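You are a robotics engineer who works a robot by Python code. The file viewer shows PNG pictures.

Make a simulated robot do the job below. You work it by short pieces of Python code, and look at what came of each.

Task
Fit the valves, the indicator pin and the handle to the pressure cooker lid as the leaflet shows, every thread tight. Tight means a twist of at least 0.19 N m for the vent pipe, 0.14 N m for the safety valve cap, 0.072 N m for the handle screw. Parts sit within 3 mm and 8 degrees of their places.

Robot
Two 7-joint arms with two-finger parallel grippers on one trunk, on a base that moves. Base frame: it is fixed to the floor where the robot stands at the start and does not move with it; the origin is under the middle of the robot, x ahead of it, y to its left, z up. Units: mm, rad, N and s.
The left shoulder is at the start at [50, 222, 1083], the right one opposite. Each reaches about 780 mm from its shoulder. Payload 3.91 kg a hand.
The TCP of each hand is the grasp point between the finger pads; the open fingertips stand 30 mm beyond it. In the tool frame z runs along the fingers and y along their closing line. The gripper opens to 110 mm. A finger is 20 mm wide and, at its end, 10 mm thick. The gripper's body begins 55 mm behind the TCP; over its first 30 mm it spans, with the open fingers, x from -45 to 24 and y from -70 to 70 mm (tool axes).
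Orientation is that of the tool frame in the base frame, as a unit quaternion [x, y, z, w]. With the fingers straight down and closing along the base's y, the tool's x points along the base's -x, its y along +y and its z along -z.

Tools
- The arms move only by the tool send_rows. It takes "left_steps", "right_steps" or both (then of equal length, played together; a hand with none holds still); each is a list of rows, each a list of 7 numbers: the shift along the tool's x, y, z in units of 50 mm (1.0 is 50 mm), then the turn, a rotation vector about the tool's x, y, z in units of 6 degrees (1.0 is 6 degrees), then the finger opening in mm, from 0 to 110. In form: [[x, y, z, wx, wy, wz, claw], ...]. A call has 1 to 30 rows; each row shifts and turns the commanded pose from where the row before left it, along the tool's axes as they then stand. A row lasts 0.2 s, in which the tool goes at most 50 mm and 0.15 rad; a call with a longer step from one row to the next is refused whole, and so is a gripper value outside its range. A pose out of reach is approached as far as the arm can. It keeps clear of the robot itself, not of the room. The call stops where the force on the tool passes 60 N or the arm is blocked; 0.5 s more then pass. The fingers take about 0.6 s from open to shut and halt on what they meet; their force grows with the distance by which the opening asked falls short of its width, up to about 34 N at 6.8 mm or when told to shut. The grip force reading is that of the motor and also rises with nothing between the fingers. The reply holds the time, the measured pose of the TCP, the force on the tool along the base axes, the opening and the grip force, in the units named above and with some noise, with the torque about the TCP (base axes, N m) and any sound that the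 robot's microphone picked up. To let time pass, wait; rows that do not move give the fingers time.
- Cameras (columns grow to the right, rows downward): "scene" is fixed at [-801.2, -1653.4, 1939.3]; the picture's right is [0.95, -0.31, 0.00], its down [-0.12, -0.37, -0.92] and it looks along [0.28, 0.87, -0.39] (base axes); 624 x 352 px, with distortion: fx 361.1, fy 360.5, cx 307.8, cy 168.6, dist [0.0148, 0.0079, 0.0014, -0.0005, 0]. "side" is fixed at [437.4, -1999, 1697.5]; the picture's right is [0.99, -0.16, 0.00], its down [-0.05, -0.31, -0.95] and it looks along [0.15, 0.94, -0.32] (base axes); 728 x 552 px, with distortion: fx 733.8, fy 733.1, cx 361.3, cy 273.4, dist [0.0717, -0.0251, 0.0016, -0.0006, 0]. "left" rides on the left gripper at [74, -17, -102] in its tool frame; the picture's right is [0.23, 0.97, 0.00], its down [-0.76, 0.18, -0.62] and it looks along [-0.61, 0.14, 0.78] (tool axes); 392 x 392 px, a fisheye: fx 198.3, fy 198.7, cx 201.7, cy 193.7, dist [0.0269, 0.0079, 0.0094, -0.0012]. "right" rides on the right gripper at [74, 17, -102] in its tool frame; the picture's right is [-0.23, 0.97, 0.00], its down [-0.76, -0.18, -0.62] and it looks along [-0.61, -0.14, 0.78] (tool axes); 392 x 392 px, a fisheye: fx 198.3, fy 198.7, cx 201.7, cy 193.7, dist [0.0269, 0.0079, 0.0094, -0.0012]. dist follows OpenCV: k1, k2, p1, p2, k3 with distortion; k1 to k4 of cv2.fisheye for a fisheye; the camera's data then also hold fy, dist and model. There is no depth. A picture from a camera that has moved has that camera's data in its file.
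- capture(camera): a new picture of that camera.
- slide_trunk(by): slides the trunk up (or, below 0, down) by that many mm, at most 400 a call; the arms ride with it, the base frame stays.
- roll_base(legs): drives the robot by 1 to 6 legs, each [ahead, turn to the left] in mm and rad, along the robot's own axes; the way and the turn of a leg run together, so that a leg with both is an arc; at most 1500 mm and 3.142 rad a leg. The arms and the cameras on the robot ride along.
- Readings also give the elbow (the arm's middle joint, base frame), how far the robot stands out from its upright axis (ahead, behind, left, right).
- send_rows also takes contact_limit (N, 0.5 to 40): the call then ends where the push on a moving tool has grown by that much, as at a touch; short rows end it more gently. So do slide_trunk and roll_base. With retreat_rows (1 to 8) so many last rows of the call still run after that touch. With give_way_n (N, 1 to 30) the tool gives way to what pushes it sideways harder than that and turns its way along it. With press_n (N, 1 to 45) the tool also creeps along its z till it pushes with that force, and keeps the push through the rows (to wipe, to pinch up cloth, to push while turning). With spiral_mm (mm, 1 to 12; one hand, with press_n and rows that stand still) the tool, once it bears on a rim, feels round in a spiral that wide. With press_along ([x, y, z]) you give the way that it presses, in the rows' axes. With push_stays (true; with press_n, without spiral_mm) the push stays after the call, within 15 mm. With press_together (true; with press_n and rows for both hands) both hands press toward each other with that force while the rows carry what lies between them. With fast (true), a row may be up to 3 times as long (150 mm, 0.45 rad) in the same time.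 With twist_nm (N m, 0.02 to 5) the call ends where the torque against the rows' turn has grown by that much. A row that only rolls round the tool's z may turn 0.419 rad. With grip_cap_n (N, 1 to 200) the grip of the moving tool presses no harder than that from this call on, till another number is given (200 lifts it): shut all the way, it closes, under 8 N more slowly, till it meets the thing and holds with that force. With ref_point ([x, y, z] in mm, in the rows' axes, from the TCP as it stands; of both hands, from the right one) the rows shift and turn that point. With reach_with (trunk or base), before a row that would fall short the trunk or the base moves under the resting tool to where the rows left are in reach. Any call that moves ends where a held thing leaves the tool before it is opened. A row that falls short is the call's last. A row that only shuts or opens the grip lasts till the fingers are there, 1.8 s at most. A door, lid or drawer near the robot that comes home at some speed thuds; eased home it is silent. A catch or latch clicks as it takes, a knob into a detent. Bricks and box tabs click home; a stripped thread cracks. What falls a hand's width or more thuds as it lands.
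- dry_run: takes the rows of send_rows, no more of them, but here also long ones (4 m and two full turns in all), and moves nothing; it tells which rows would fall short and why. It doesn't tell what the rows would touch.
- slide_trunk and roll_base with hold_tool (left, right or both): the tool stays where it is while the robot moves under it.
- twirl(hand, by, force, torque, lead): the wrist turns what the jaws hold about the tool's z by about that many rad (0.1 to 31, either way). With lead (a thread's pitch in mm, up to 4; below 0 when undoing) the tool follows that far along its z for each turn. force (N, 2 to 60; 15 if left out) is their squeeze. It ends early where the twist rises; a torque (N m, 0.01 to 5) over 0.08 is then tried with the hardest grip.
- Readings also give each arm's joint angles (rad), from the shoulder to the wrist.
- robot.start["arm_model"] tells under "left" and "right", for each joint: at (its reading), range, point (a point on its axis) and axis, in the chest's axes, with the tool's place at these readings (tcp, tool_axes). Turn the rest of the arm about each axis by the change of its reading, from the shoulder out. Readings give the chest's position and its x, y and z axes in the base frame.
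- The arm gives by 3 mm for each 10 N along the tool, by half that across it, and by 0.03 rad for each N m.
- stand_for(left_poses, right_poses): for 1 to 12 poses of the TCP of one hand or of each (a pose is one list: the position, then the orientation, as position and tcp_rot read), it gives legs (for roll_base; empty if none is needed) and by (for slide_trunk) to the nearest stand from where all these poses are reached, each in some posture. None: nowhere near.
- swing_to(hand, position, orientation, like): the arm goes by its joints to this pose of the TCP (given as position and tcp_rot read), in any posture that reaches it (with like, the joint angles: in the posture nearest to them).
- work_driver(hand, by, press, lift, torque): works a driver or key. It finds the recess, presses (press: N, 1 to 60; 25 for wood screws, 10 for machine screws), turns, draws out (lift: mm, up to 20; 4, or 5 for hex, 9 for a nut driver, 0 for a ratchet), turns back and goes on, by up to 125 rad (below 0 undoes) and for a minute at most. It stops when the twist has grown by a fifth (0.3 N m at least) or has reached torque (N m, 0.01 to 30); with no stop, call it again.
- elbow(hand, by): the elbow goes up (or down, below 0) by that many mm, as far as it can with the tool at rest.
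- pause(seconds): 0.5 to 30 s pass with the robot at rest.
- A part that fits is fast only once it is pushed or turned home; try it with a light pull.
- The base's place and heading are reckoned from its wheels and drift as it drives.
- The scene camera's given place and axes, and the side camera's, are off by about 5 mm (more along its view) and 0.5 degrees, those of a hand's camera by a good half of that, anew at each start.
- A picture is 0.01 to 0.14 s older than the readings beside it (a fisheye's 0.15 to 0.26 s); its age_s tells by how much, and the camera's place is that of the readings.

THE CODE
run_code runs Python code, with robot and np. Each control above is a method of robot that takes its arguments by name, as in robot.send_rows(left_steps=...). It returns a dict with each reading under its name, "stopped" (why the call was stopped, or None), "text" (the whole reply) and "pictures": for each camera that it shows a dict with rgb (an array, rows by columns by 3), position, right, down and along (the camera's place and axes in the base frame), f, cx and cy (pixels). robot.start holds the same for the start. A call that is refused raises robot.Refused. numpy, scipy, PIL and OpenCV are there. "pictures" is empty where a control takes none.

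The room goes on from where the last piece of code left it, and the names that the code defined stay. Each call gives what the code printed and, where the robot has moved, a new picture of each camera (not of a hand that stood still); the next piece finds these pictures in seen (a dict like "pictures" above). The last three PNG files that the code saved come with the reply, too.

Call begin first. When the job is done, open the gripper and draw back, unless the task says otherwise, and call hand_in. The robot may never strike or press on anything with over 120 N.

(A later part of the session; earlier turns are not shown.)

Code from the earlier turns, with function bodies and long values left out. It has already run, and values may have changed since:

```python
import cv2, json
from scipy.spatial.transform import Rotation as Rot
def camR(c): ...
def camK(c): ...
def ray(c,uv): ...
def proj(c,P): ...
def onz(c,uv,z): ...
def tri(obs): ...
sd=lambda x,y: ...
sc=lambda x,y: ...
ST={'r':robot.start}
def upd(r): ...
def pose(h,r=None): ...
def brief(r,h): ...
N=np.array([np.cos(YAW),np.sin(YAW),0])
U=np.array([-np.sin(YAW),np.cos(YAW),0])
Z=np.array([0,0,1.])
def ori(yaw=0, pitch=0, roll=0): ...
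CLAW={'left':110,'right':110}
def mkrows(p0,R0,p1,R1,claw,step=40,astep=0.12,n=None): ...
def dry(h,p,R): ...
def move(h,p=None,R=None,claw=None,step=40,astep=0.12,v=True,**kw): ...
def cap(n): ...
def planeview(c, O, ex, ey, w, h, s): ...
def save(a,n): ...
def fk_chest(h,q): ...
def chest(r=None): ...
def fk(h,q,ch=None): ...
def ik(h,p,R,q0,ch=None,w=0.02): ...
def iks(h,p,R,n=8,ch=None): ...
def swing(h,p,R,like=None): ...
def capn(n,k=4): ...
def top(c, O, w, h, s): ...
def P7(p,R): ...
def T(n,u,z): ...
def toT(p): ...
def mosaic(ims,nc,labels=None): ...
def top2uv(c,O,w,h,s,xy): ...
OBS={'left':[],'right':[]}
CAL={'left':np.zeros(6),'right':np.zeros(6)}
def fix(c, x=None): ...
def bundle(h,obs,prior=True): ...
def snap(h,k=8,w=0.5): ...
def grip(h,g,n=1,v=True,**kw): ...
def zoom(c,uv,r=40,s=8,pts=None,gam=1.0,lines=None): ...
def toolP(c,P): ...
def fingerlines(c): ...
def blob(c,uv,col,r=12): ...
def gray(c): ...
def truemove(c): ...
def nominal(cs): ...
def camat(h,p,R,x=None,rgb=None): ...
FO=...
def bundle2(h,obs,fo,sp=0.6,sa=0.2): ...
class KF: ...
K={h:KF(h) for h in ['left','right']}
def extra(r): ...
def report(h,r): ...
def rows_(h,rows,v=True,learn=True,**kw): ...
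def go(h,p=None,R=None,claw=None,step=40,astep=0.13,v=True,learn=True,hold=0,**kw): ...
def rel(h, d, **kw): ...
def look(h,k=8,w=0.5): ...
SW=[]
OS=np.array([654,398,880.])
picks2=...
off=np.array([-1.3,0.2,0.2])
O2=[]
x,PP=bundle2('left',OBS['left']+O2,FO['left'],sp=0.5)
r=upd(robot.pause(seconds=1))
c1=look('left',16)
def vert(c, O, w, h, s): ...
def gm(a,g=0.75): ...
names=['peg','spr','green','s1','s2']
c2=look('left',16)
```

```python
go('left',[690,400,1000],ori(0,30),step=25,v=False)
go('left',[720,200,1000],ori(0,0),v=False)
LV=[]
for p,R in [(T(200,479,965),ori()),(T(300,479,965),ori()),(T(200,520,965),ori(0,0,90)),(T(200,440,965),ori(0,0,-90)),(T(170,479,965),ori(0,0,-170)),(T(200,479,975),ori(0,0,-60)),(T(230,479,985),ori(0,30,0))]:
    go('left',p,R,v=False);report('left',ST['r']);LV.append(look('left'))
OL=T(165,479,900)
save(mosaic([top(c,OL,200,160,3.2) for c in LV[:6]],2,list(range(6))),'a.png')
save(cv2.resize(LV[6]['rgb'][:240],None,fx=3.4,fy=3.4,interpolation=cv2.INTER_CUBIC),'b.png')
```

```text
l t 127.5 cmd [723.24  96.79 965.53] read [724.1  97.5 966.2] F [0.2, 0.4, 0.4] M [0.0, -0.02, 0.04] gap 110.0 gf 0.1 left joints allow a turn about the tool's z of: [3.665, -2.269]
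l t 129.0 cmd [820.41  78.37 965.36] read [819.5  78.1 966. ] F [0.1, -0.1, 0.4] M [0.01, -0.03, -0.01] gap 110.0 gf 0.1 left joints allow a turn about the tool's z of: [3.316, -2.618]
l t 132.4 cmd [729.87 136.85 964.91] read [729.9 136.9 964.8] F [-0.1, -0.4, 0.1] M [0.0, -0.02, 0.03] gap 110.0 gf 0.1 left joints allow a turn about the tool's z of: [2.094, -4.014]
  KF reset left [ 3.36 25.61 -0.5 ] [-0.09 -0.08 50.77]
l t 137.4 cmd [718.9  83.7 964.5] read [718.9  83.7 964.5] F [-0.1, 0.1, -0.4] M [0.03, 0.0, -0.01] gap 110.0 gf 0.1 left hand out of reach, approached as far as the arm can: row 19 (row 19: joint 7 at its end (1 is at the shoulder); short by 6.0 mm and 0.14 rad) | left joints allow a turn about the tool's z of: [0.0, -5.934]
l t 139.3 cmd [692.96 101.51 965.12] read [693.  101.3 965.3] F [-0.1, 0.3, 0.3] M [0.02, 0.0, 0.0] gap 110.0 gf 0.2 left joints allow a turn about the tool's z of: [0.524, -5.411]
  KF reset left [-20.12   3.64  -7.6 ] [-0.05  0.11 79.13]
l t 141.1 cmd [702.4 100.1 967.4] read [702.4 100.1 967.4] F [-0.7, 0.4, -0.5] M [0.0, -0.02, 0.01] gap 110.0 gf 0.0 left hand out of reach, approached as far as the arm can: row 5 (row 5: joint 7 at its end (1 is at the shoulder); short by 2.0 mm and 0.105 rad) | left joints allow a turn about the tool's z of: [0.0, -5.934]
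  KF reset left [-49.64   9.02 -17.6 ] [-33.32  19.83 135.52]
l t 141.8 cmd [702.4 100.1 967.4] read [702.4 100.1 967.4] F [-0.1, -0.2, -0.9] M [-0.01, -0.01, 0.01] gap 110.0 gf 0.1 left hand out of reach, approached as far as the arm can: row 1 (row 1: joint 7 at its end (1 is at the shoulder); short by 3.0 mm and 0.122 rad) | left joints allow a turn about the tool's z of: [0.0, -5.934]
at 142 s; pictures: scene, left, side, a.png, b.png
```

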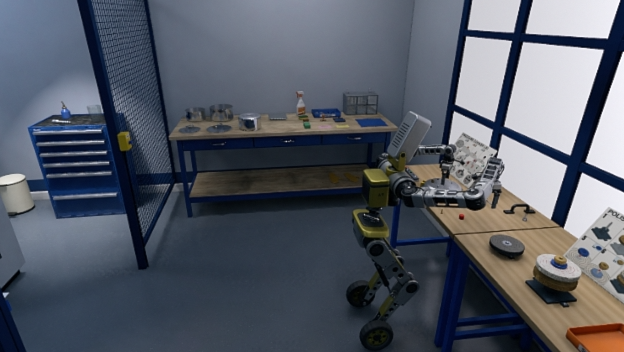

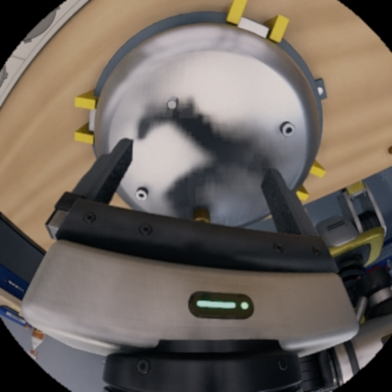

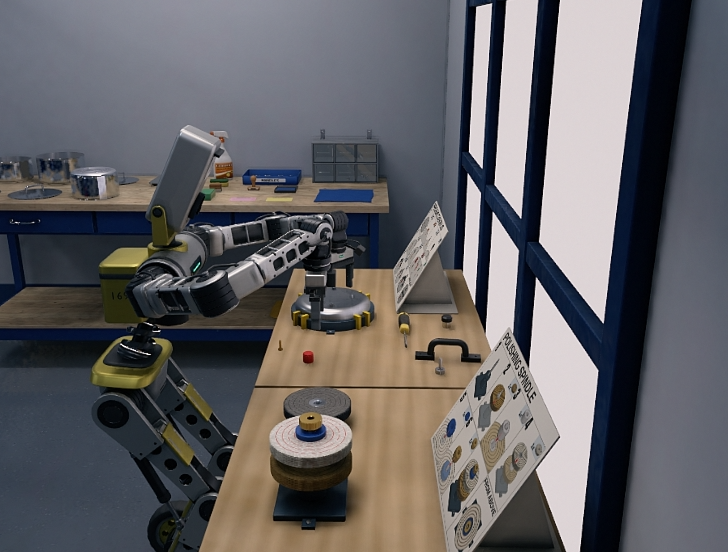

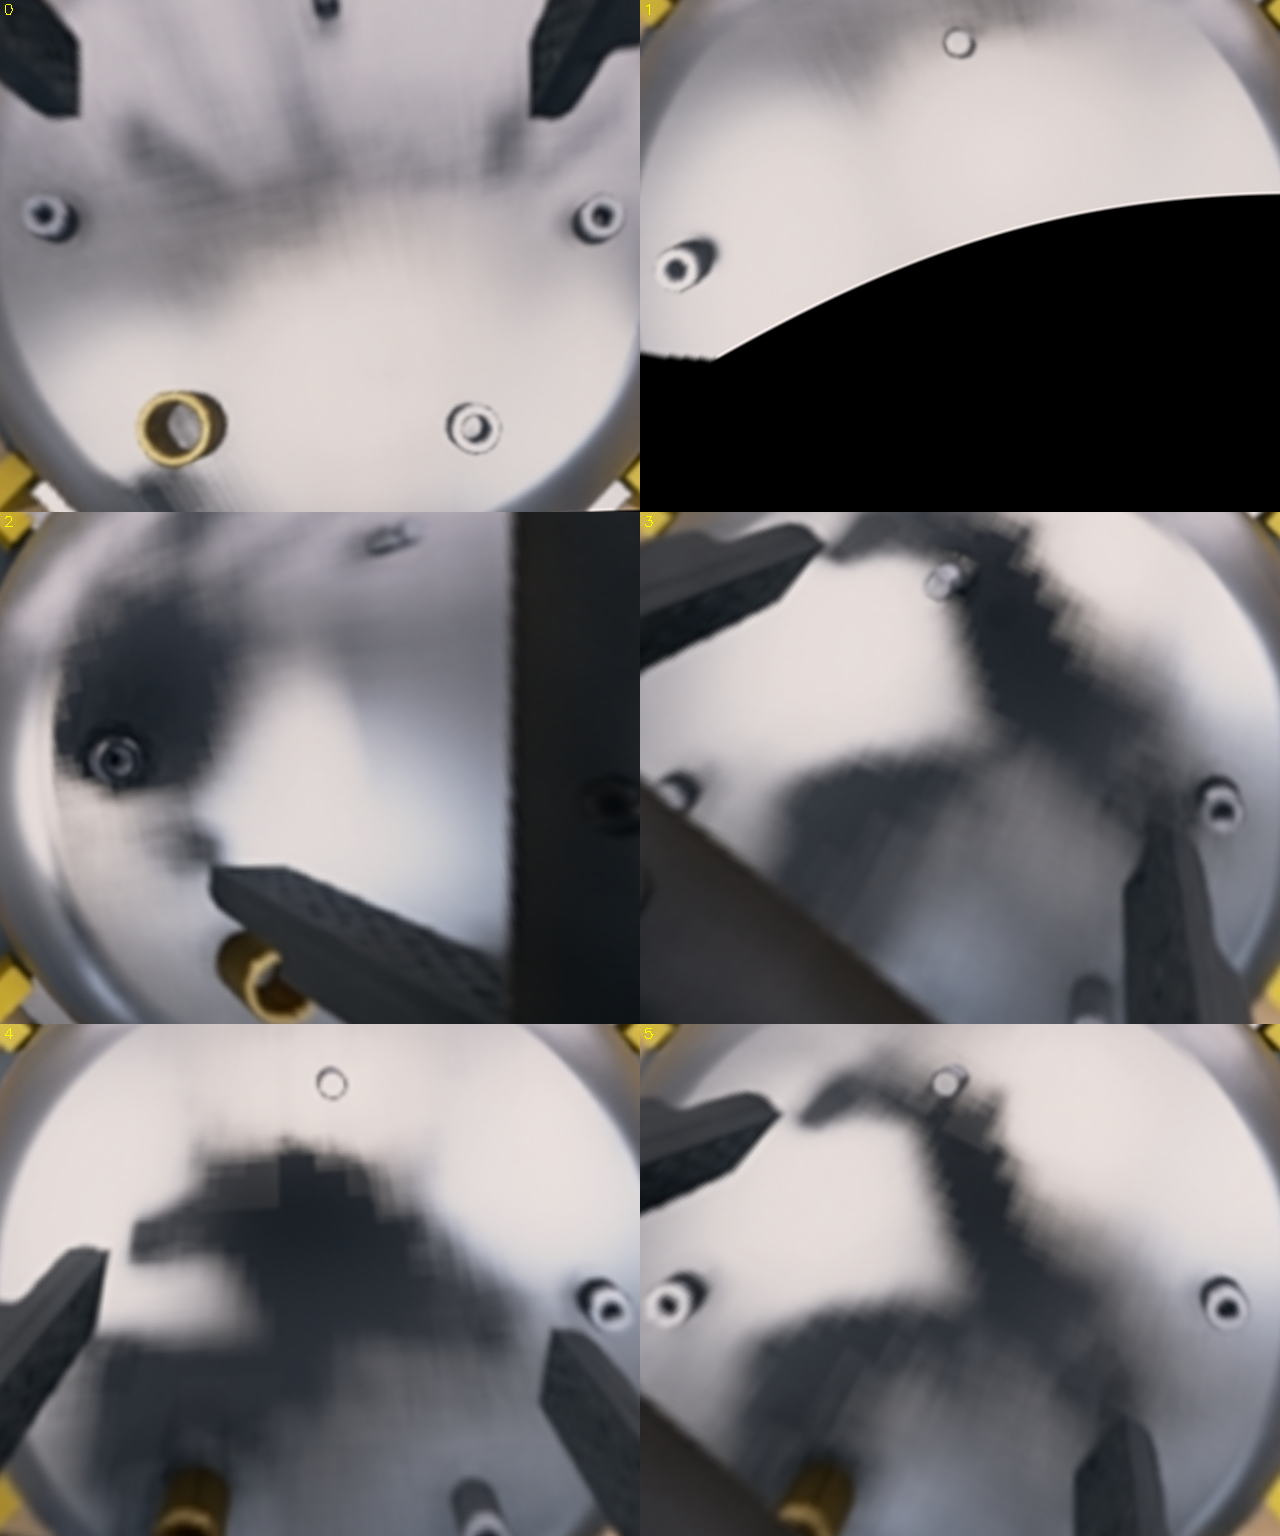

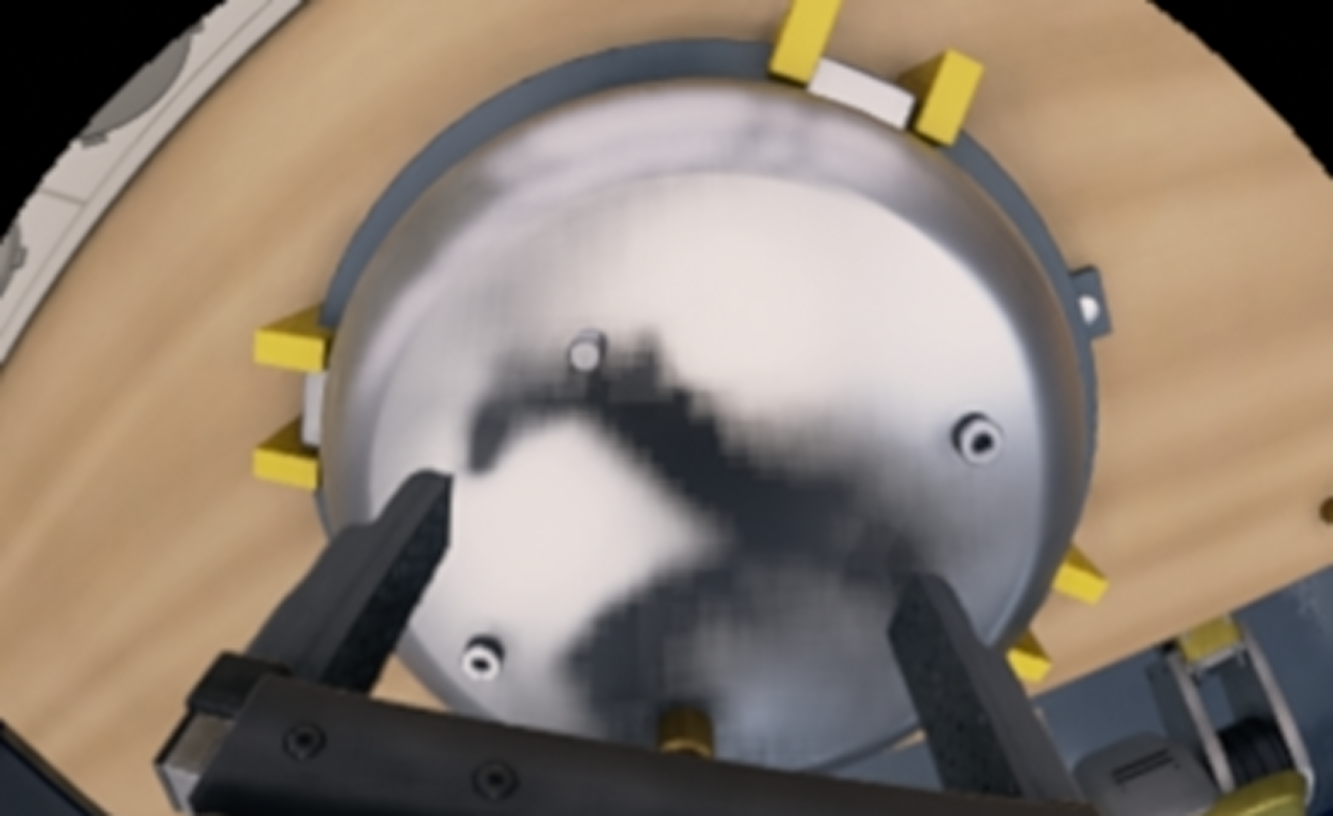

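```python
def roll(h,deg,v=False,**kw):
    n=int(np.ceil(abs(deg)/20));return rows_(h,[[0,0,0,0,0,deg/n/6,CLAW[h]]]*n,v=v,**kw)
def rollof(h):
    return np.degrees((ori().inv()*K[h].R).as_rotvec())
_rows=rows_
class Short(Exception):pass
def rows_(h,rows,v=True,learn=True,**kw):
    r=upd(robot.send_rows(**{h+'_steps':rows},**kw));CLAW[h]=rows[-1][6]
    K[h].predict(rows)
    short='out of reach' in r['text']
    if r['stopped'] or short or any(k in kw for k in ['press_n','give_way_n','ref_point']):
        p,R=pose(h);K[h].reset(short or (R*K[h].R.inv()).magnitude()>np.radians(0.9))
    elif learn:K[h].update()
    if v or short:report(h,r)
    if short:raise Short()
    return r
def extra(r):
    ks=[l for l in r['text'].split('\n') if not l.startswith(('time','left_','right_','trunk travel','robot x','stands out','chest','left joints allow','right joints allow'))]
    return ' | '.join(ks)
rel('left',[0,0,15],v=False)
roll('left',-110);roll('left',-110);print(rollof('left'))
go('left',T(230,479,985),ori(0,30,0));LV[6]=look('left')
go('left',T(170,479,975),ori(0,0,-30));LV.append(look('left'))
go('left',T(150,479,965),ori(0,0,0));LV.append(look('left'))
go('left',T(240,479,955),ori(0,0,0));LV.append(look('left'))
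LF={'stud':T(238,477,910),'bL':T(162,560,907),'bR':T(162,398,907),'seat':T(110,520,915),'pin':T(110,433,912)}
save(mosaic([top(c,LF[n],36,36,4) for n in LF for c in LV],len(LV),[n+str(i) for n in LF for i in range(len(LV))]),'a.png')
save(mosaic([gm(vert(LV[6],LF[n],40,40,10)) for n in LF],3),'b.png')
```

```text
[0.09 0.13 0.48]
l t 147.9 cmd [751.28  90.95 985.24] read [749.7  90.8 985.7] F [0.4, 0.6, -0.1] M [0.02, 0.0, 0.03] gap 110.0 gf 0.1 
l t 150.1 cmd [692.98 101.8  975.28] read [692.9 101.7 975.9] F [0.9, -0.1, 0.0] M [-0.01, 0.04, 0.01] gap 110.0 gf 0.1 
l t 152.0 cmd [673.11 105.17 964.94] read [672.5 104.6 964.8] F [-1.1, -0.9, 0.0] M [-0.01, 0.0, 0.0] gap 110.0 gf 0.1 
l t 153.5 cmd [762.14  89.44 954.78] read [762.9  89.8 954.2] F [0.7, -0.7, -0.7] M [0.0, 0.0, -0.02] gap 110.0 gf 0.0
at 154 s; pictures: scene, left, side, a.png, b.png
```

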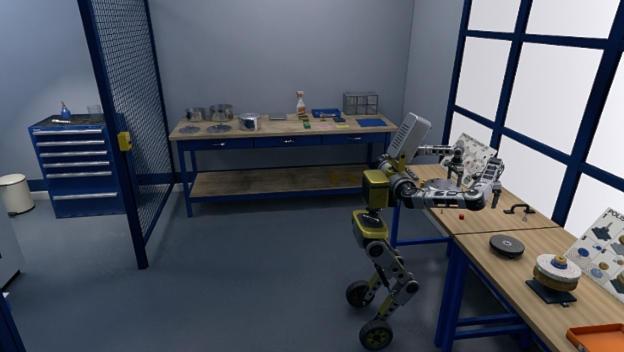

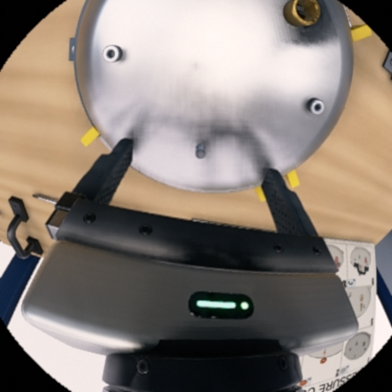

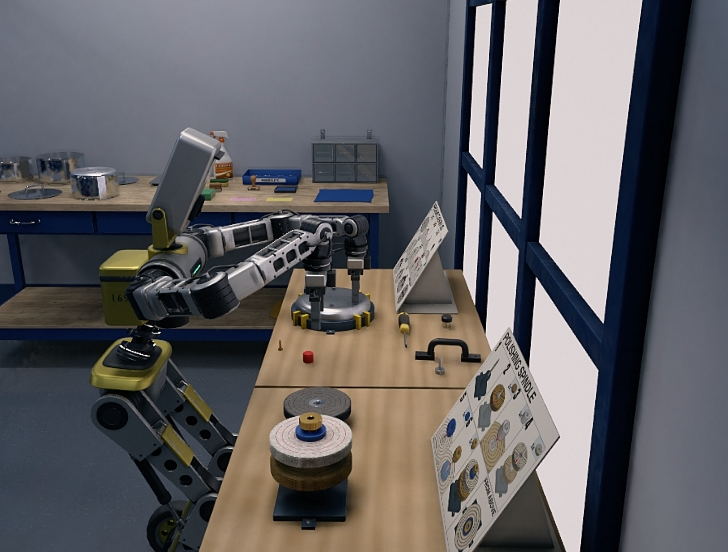

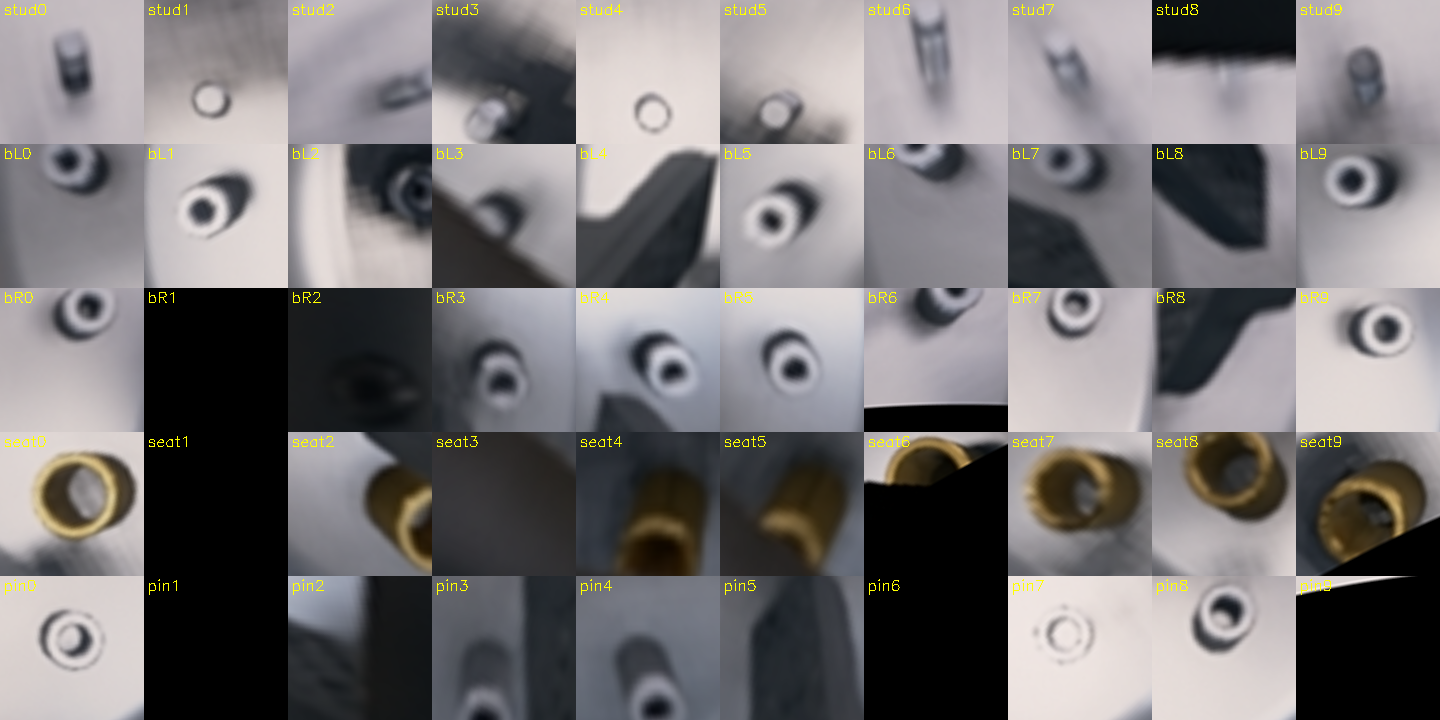

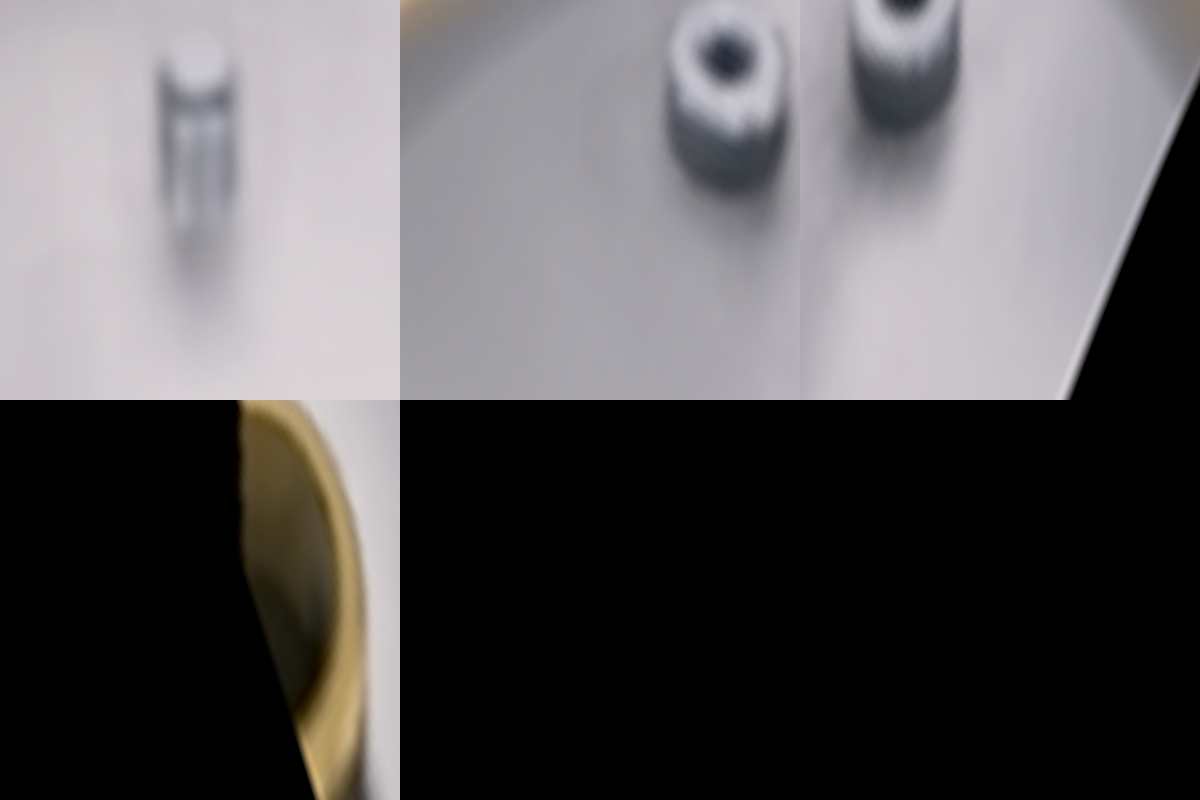

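```python
rel('left',[0,0,40],v=False)
pk={'stud':{0:(70,46),1:(66,100),3:(54,121),4:(76,113),5:(55,113),7:(53,49),9:(68,64)},
'bL':{0:(65,18),1:(59,67),2:(128,46),5:(51,76),7:(51,15),9:(56,36)},
'bR':{0:(88,19),3:(71,94),4:(98,83),5:(74,81),7:(68,15),9:(91,41)},
'seat':{0:(75,63),7:(59,58),8:(77,33),9:(64,90)},'pin':{0:(75,64),4:(81,131),7:(59,58),8:(74,36)}}
O3=[(LV[i],n,top2uv(LV[i],LF[n],36,36,4,xy)) for n in pk for i,xy in pk[n].items()]
for n in pk:
    P,res=tri([(c,uv) for c,m,uv in O3 if m==n]);print(n,P,toT(P),np.array(res).tolist())
x,PA=bundle2('left',OBS['left']+O2+O3,FO['left'],sp=0.5)
LF={n:PA[n] for n in pk}
save(mosaic([top(LV[i],LF[n],30,30,12) for n,i in [('stud',1),('stud',4),('bR',9),('bL',9),('seat',0),('pin',0)]],3),'a.png')
```

```text
stud [751.75  88.2  928.5 ] [230.23 476.11 928.5 ] [[0.7, -0.3], [-0.5, 0.2], [-0.3, 0.6], [0.9, -0.3], [0.7, -0.7], [0.1, 0.6], [0.4, -0.4]]
bL [705.95 173.22 924.95] [169.95 551.56 924.95] [[0.6, 0.3], [-0.7, 0.1], [0.2, -0.2], [0.6, 0.1], [0.2, 0.5], [-0.4, -0.3]]
bR [678.45  26.02 925.85] [169.25 401.81 925.85] [[0.3, -0.1], [0.1, -0.1], [0.0, 0.0], [0.8, 0.1], [0.1, -0.0], [0.5, 0.5]]
seat [643.4  144.39 935.21] [113.57 512.   935.21] [[0.3, -0.0], [0.2, 0.7], [1.0, 0.1], [-2.3, -0.8]]
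pin [629.46  69.43 930.82] [113.27 435.75 930.82] [[0.3, 0.0], [1.0, -0.1], [0.8, 0.7], [0.1, -0.3]]
cal [ 0.45  0.7  -5.14 -0.02 -0.13 -0.08 -0.65  1.34  0.1 ] +- [0.37 0.5  0.65 0.13 0.13 0.12 0.13 0.11 0.51] rms 0.15234887157524013 fing [ 0.03  0.03  0.16  0.08 -0.48  0.27 -0.01 -0.05 -0.1  -0.14 -0.19 -0.45  0.01 -0.44 -0.01 -0.01 -0.   -1.21 -0.51  0.47 -0.41  0.34  0.06  0.22 -0.29 -0.03]
pose dev [0.27 0.4  0.3  0.06 0.07 0.09]
FL [694.14 505.59 872.42] [ 98.83 876.44 872.42]
FR [656.82 307.72 873.53] [ 97.53 675.09 873.53]
NL [658.7  511.68 872.73] [ 62.87 876.09 872.73]
NR [621.93 314.04 873.35] [ 62.08 675.06 873.35]
bL [705.9  172.95 924.83] [169.95 551.29 924.83]
bR [678.75  26.08 926.08] [169.54 401.93 926.08]
green [658.2  409.68 882.97] [ 80.64 775.65 882.97]
mL [679.   520.83 864.72] [ 81.2  888.73 864.72]
mR [637.63 299.03 865.49] [ 80.21 663.1  865.49]
peg [672.94 489.14 885.53] [ 80.92 856.46 885.53]
pin [629.64  69.5  930.58] [113.44 435.85 930.58]
s1 [650.72 369.97 883.58] [ 80.39 735.24 883.58]
s2 [644.29 335.62 884.21] [ 80.21 700.29 884.21]
seat [643.6  144.75 934.5 ] [113.7  512.39 934.5 ]
spr [655.19 453.21 895.48] [ 69.89 817.93 895.48]
stud [751.65  88.06 928.88] [230.16 475.96 928.88]
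at 155 s; pictures: scene, left, side, a.png
```

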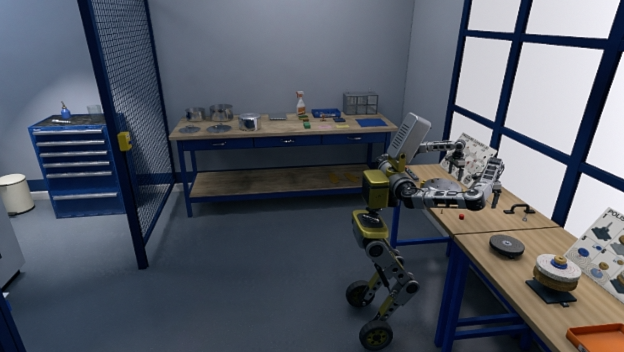

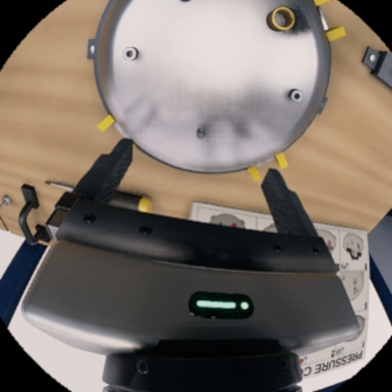

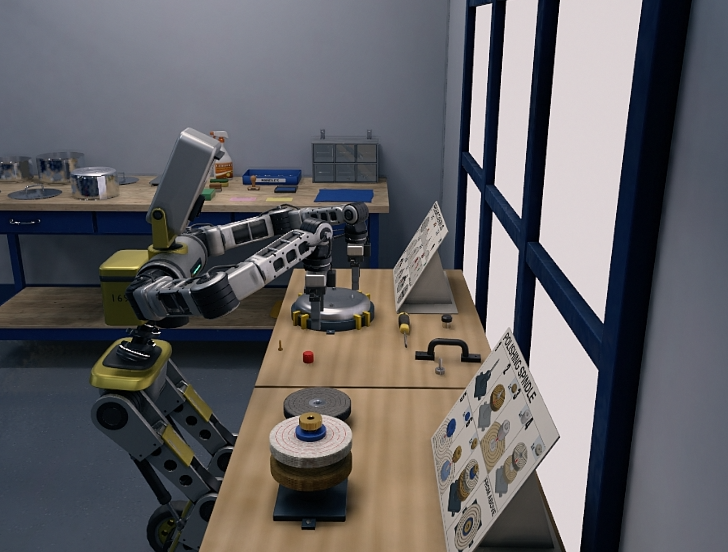

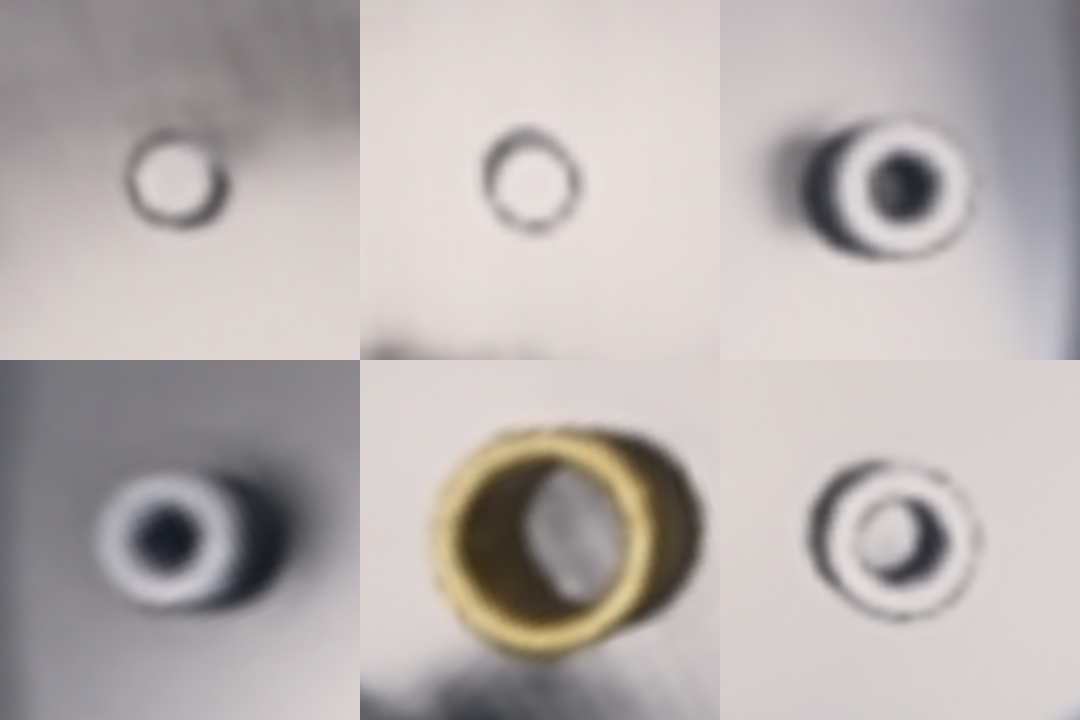

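```python
CAL['left']=x;PP=PA
def topc(c,O,w=40,s=12,circ=(),g=0.8):
    # top view with circles [(centre, radius)] drawn as projected through the camera
    O=np.array(O,float);im=gm(top(c,O,w,w,s),g).copy()
    for k,(P,r) in enumerate(circ):
        a=np.linspace(0,2*np.pi,37)[:,None];Q=np.array(P,float)+r*(np.cos(a)*N+np.sin(a)*U)
        Q=c['position']+(Q-c['position'])*((O[2]-c['position'][2])/(Q[:,2]-c['position'][2]))[:,None]
        xy=np.c_[(-(Q-O)@U+w/2)*s-.5,(-(Q-O)@N+w/2)*s-.5]
        for q in xy[:-1]:cv2.circle(im,tuple(np.round(q*16).astype(int)),18,[(255,0,0),(0,255,255),(255,0,255),(0,255,0)][k%4],-1,cv2.LINE_AA,4)
    return im
def atz(h,z,off=(0,0)): # point of the tool axis (plus offset in tool x,y) at height z
    k=K[h];o=k.p+k.R.apply([off[0],off[1],0]);d=k.R.apply([0,0,1]);return o+d*(z-o[2])/d[2]
W=PP['peg'].copy()
go('left',[700,350,1000],ori(0,0,45),v=False)
go('left',[W[0],W[1],950],ori(0,0,90),claw=40)
go('left',[W[0],W[1],926],ori(0,0,90))
c=look('left')
save(mosaic([topc(c,[W[0],W[1],884.3],50,12,[(atz('left',884.3),12.75),(atz('left',884.3),4.4)]),zoom(c,(200,160),50,6,gam=.8)],2),'a.png')
```

```text
l t 158.3 cmd [672.73 488.83 950.1 ] read [672.4 488.3 950.2] F [-0.4, 0.6, -0.1] M [0.02, 0.03, -0.02] gap 39.6 gf 0.1 
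l t 158.9 cmd [672.96 489.09 925.75] read [673.  489.  925.3] F [-0.8, -0.7, -0.8] M [0.01, 0.01, 0.02] gap 39.6 gf 0.0
at 159 s; pictures: scene, left, side, a.png
```

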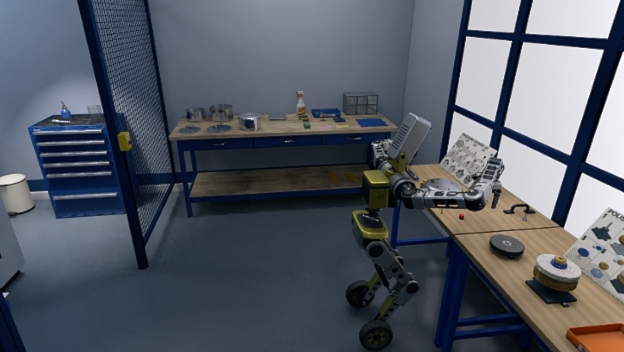

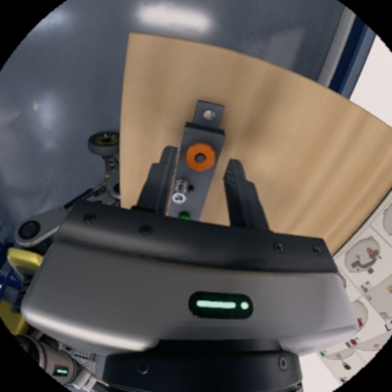

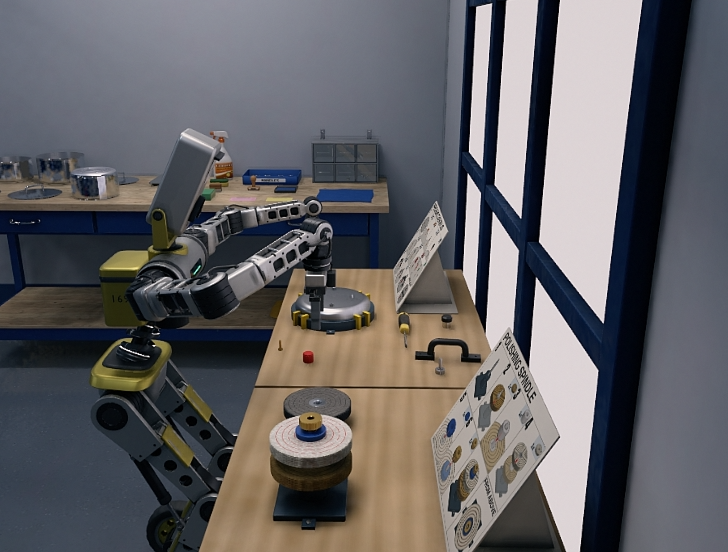

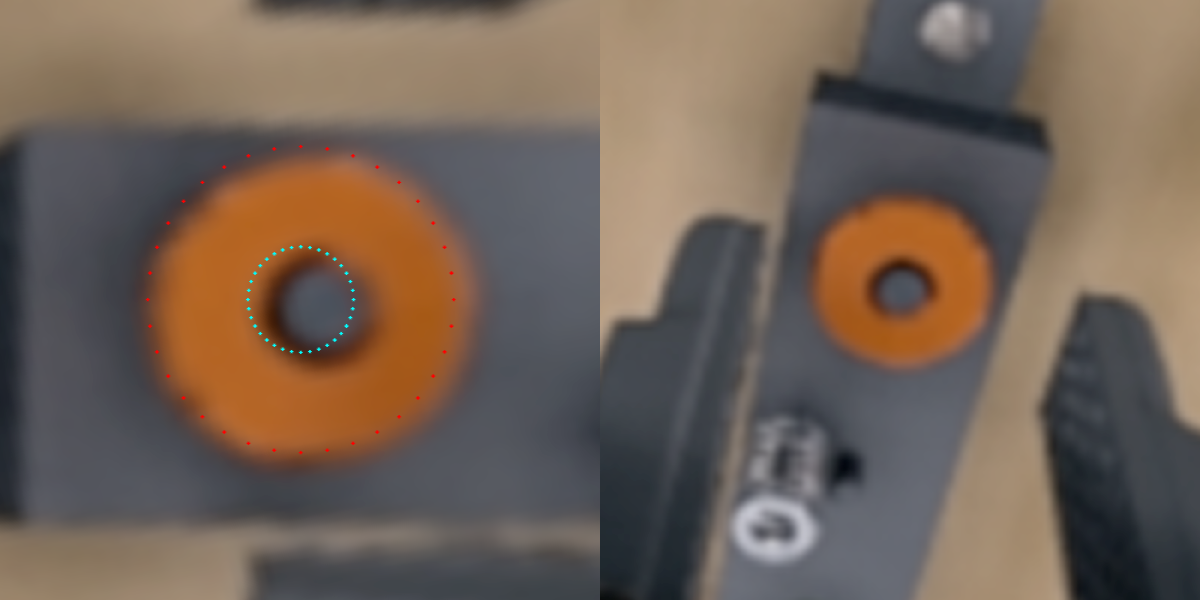

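```python
rel('left',-1.3*U-0.85*N+[0,0,909.3-K['left'].p[2]],step=5,contact_limit=4)
c=look('left');im1=topc(c,atz('left',884.3),50,12,[(atz('left',884.3),12.75),(atz('left',884.3),4.4)])
def grip(h,g,n=1,v=True,**kw):
    return rows_(h,[[0,0,0,0,0,0,g]]*n,v=v,learn=False,**kw)
grip('left',0,grip_cap_n=12)
c=look('left');report('left',ST['r']);im2=topc(c,atz('left',884.3),50,12,[(atz('left',884.3),12.75),(atz('left',884.3),4.4)])
save(mosaic([im1,im2],2),'a.png')
```

```text
l t 160.7 cmd [671.89 487.96 909.3 ] read [671.  488.4 910. ] F [-0.2, -0.5, -0.8] M [0.01, 0.01, 0.05] gap 39.6 gf 0.1 
l t 162.7 cmd [671.89 487.96 909.3 ] read [671.5 488.2 910.4] F [-0.02, 0.03, 0.2] M [0.0, -0.03, -0.02] gap 24.4 gf 10.6 
l t 163.2 cmd [671.89 487.96 909.3 ] read [671.5 488.2 910.4] F [0.16, 0.27, -0.35] M [0.04, -0.02, 0.02] gap 24.3 gf 10.8
at 163 s; pictures: scene, left, side, a.png
```

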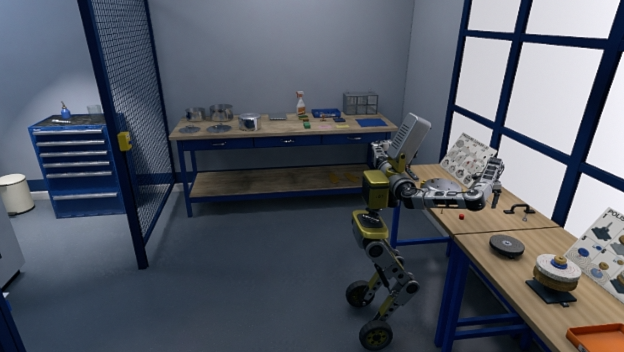

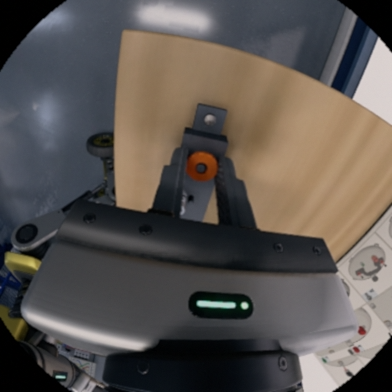

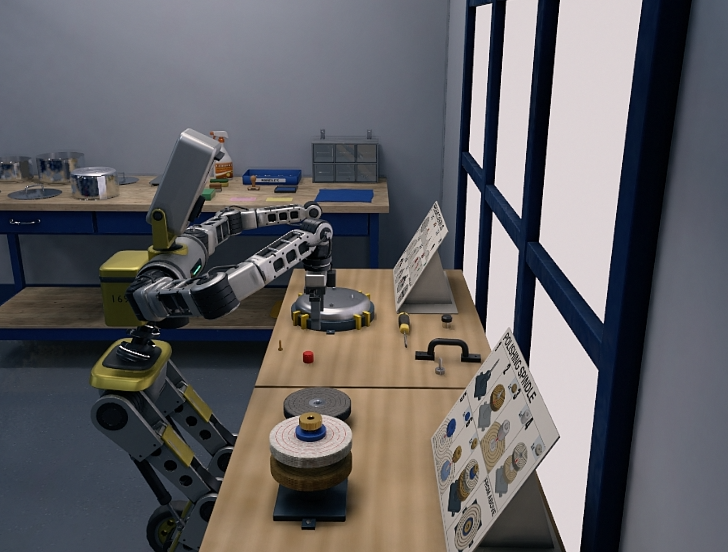

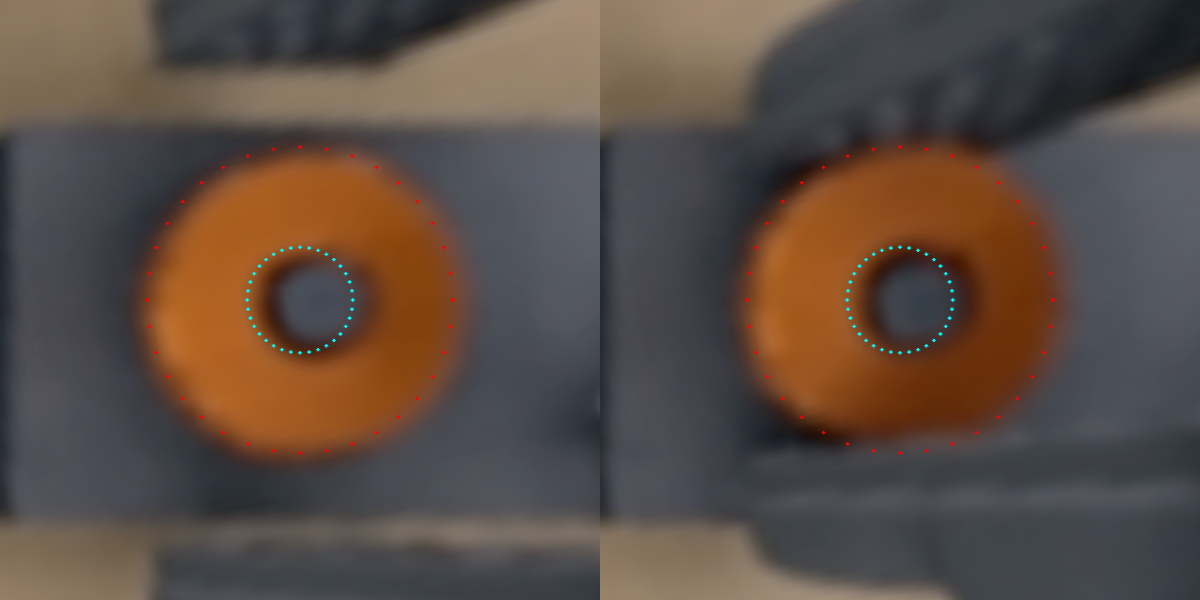

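```python
rel('left',[0,0,12],step=3,v=False)
rel('left',[0,0,80],v=False)
c=look('left');im0=topc(c,atz('left',K['left'].p[2]-25),50,12,[(atz('left',K['left'].p[2]-25),12.75),(atz('left',K['left'].p[2]-25),4.4)])
S=LF['stud']
go('left',[730,250,1000],ori(0,0,90),v=False)
go('left',np.r_[(S-22*U)[:2],985],ori(0,0,90))
go('left',np.r_[(S-22*U)[:2],963],ori(0,0,90))
c=look('left');ca=c
im1=topc(c,S,40,15,[(S,4)])
save(mosaic([im0,im1,zoom(c,(200,160),50,6,gam=.8)],3),'a.png')
```

```text
l t 169.2 cmd [746.95  66.58 984.72] read [746.3  67.  984.5] F [0.7, 0.8, -0.7] M [0.01, -0.02, -0.02] gap 24.3 gf 9.8 
l t 169.8 cmd [747.81  66.34 962.53] read [748.   66.1 961.7] F [-0.2, -0.5, 0.1] M [-0.01, 0.0, -0.03] gap 24.3 gf 10.1
at 170 s; pictures: scene, left, side, a.png
```

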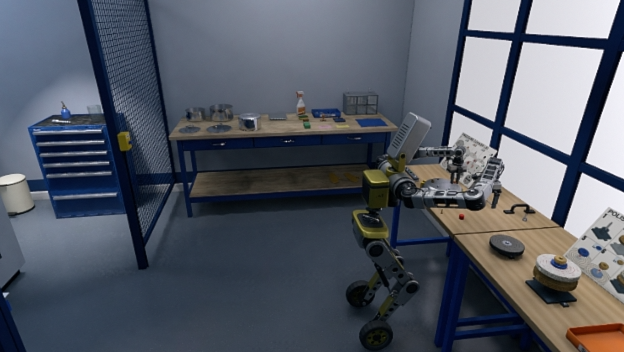

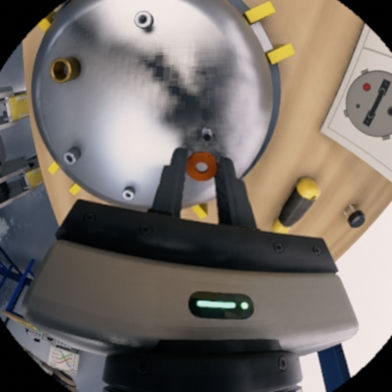

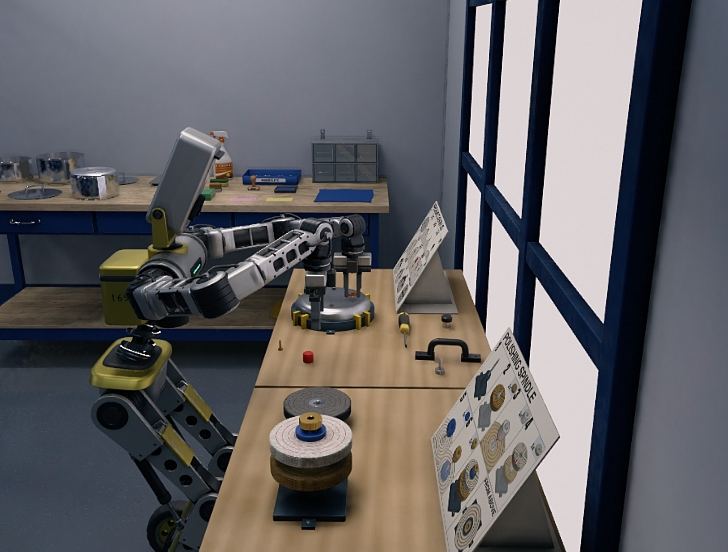

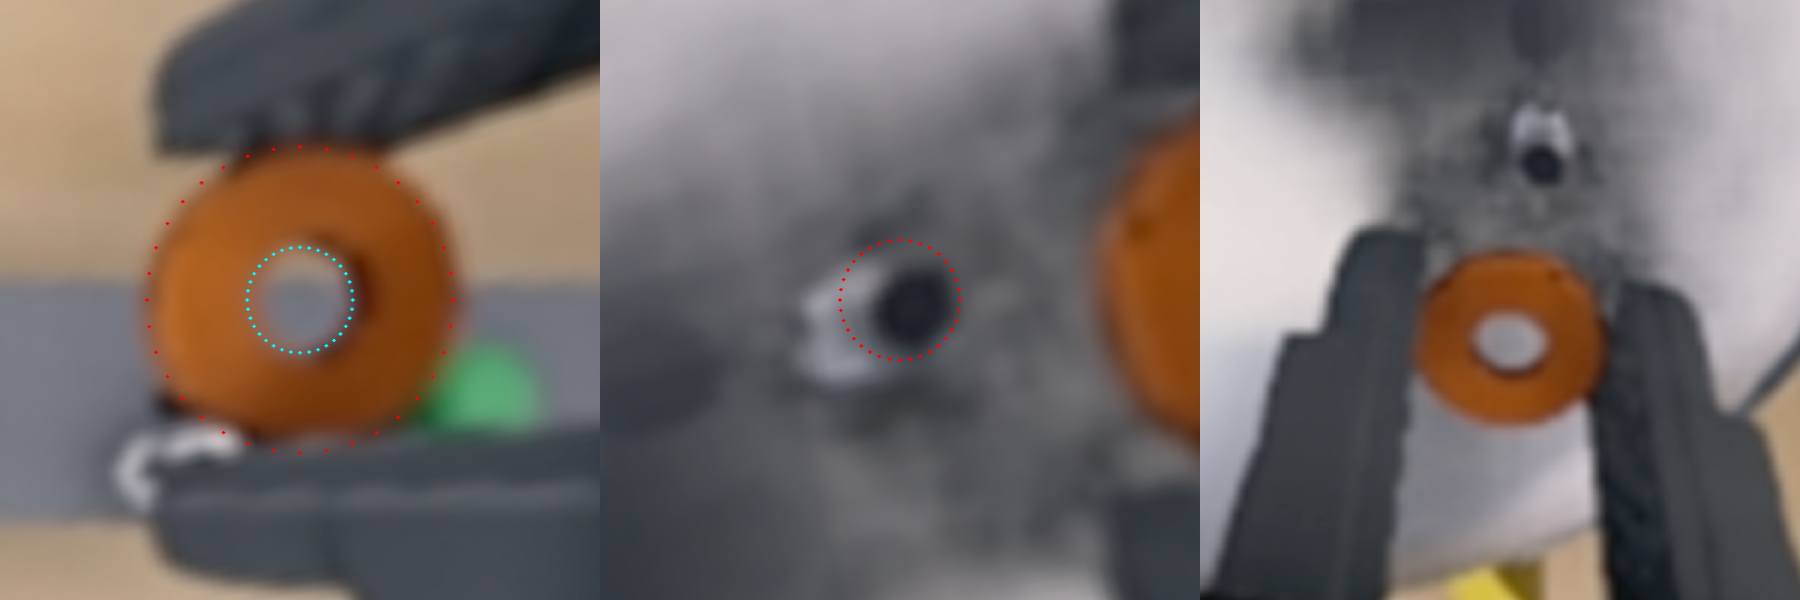

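```python
tgt=S+0.4*U-0.55*N
go('left',np.r_[tgt[:2],963],learn=False)
r=rel('left',[0,0,-17],step=0.8,contact_limit=2.5)
c=look('left');report('left',ST['r'])
zz=K['left'].p[2]-25
save(mosaic([topc(c,atz('left',zz),50,12),zoom(c,(200,160),50,6,gam=.8)],2),'a.png')
```

```text
l t 171.0 cmd [751.19  88.55 963.  ] read [751.1  88.2 962.6] F [-0.6, 0.2, -0.1] M [-0.06, -0.04, -0.03] gap 24.3 gf 10.0 
l t 174.1 cmd [751.2  89.  955.3] read [751.2  89.  955.3] F [-0.7, 0.8, 0.5] M [-0.01, 0.01, 0.02] gap 24.3 gf 9.5 stopped in row 13 (left hand): the force on the tool changed by as much as was asked; the commanded pose now lies on the row's line, as far along as the tool got
l t 174.6 cmd [751.2  89.  955.3] read [751.2  89.  955.5] F [0.05, -0.22, -0.05] M [-0.02, -0.01, -0.01] gap 24.3 gf 10.0
at 175 s; pictures: scene, left, side, a.png
```

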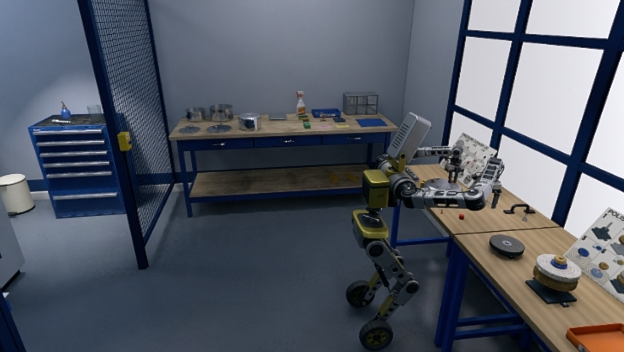

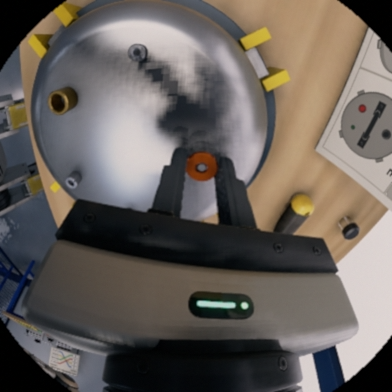

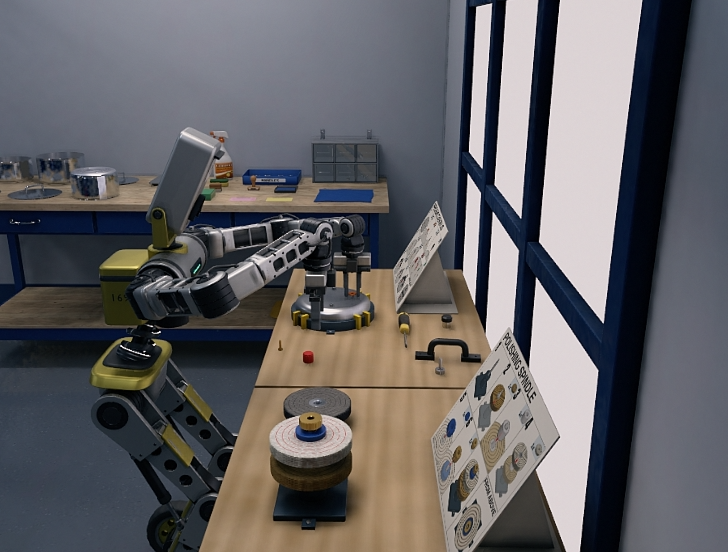

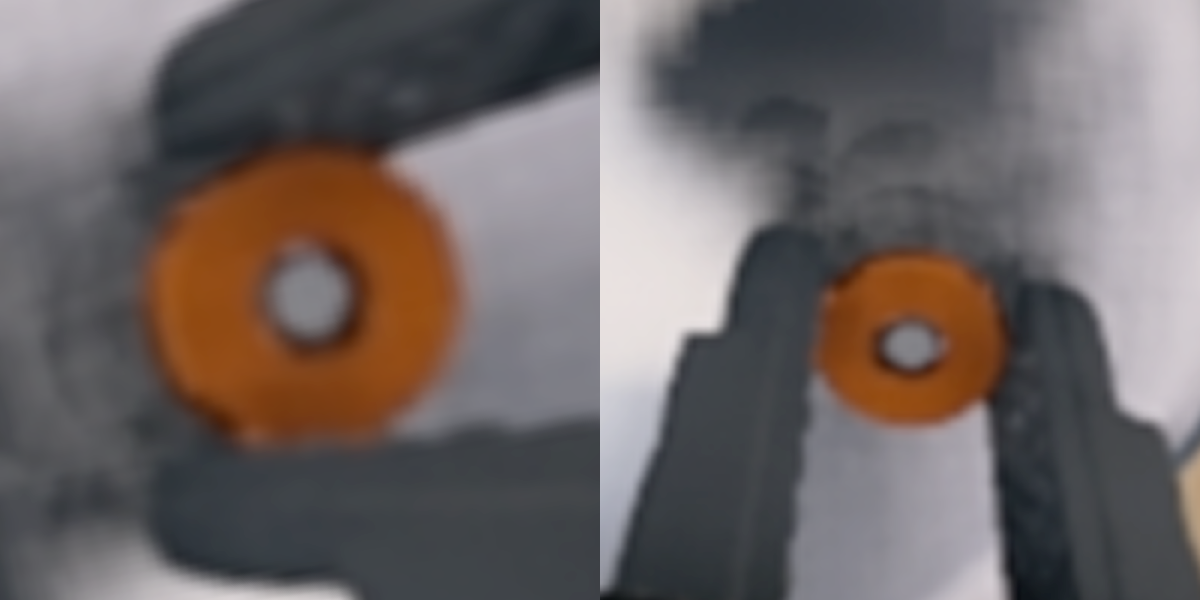

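```python
r=rel('left',[0,0,-12],step=0.8,contact_limit=4)
c=look('left');report('left',ST['r'])
zz=K['left'].p[2]-25
save(mosaic([topc(c,atz('left',zz),50,12),zoom(c,(200,160),50,6,gam=.8)],2),'a.png')
```

```text
l t 177.3 cmd [752.   89.2 949.1] read [752.   89.2 949.1] F [0.3, 0.1, 0.5] M [0.01, -0.02, 0.02] gap 24.3 gf 9.9 stopped in row 11 (left hand): the force on the tool changed by as much as was asked; the commanded pose now lies on the row's line, as far along as the tool got
l t 177.8 cmd [752.   89.2 949.1] read [752.   89.2 949.1] F [-0.17, 0.58, 0.3] M [0.02, -0.01, -0.02] gap 24.3 gf 10.0
at 178 s; pictures: scene, left, side, a.png
```

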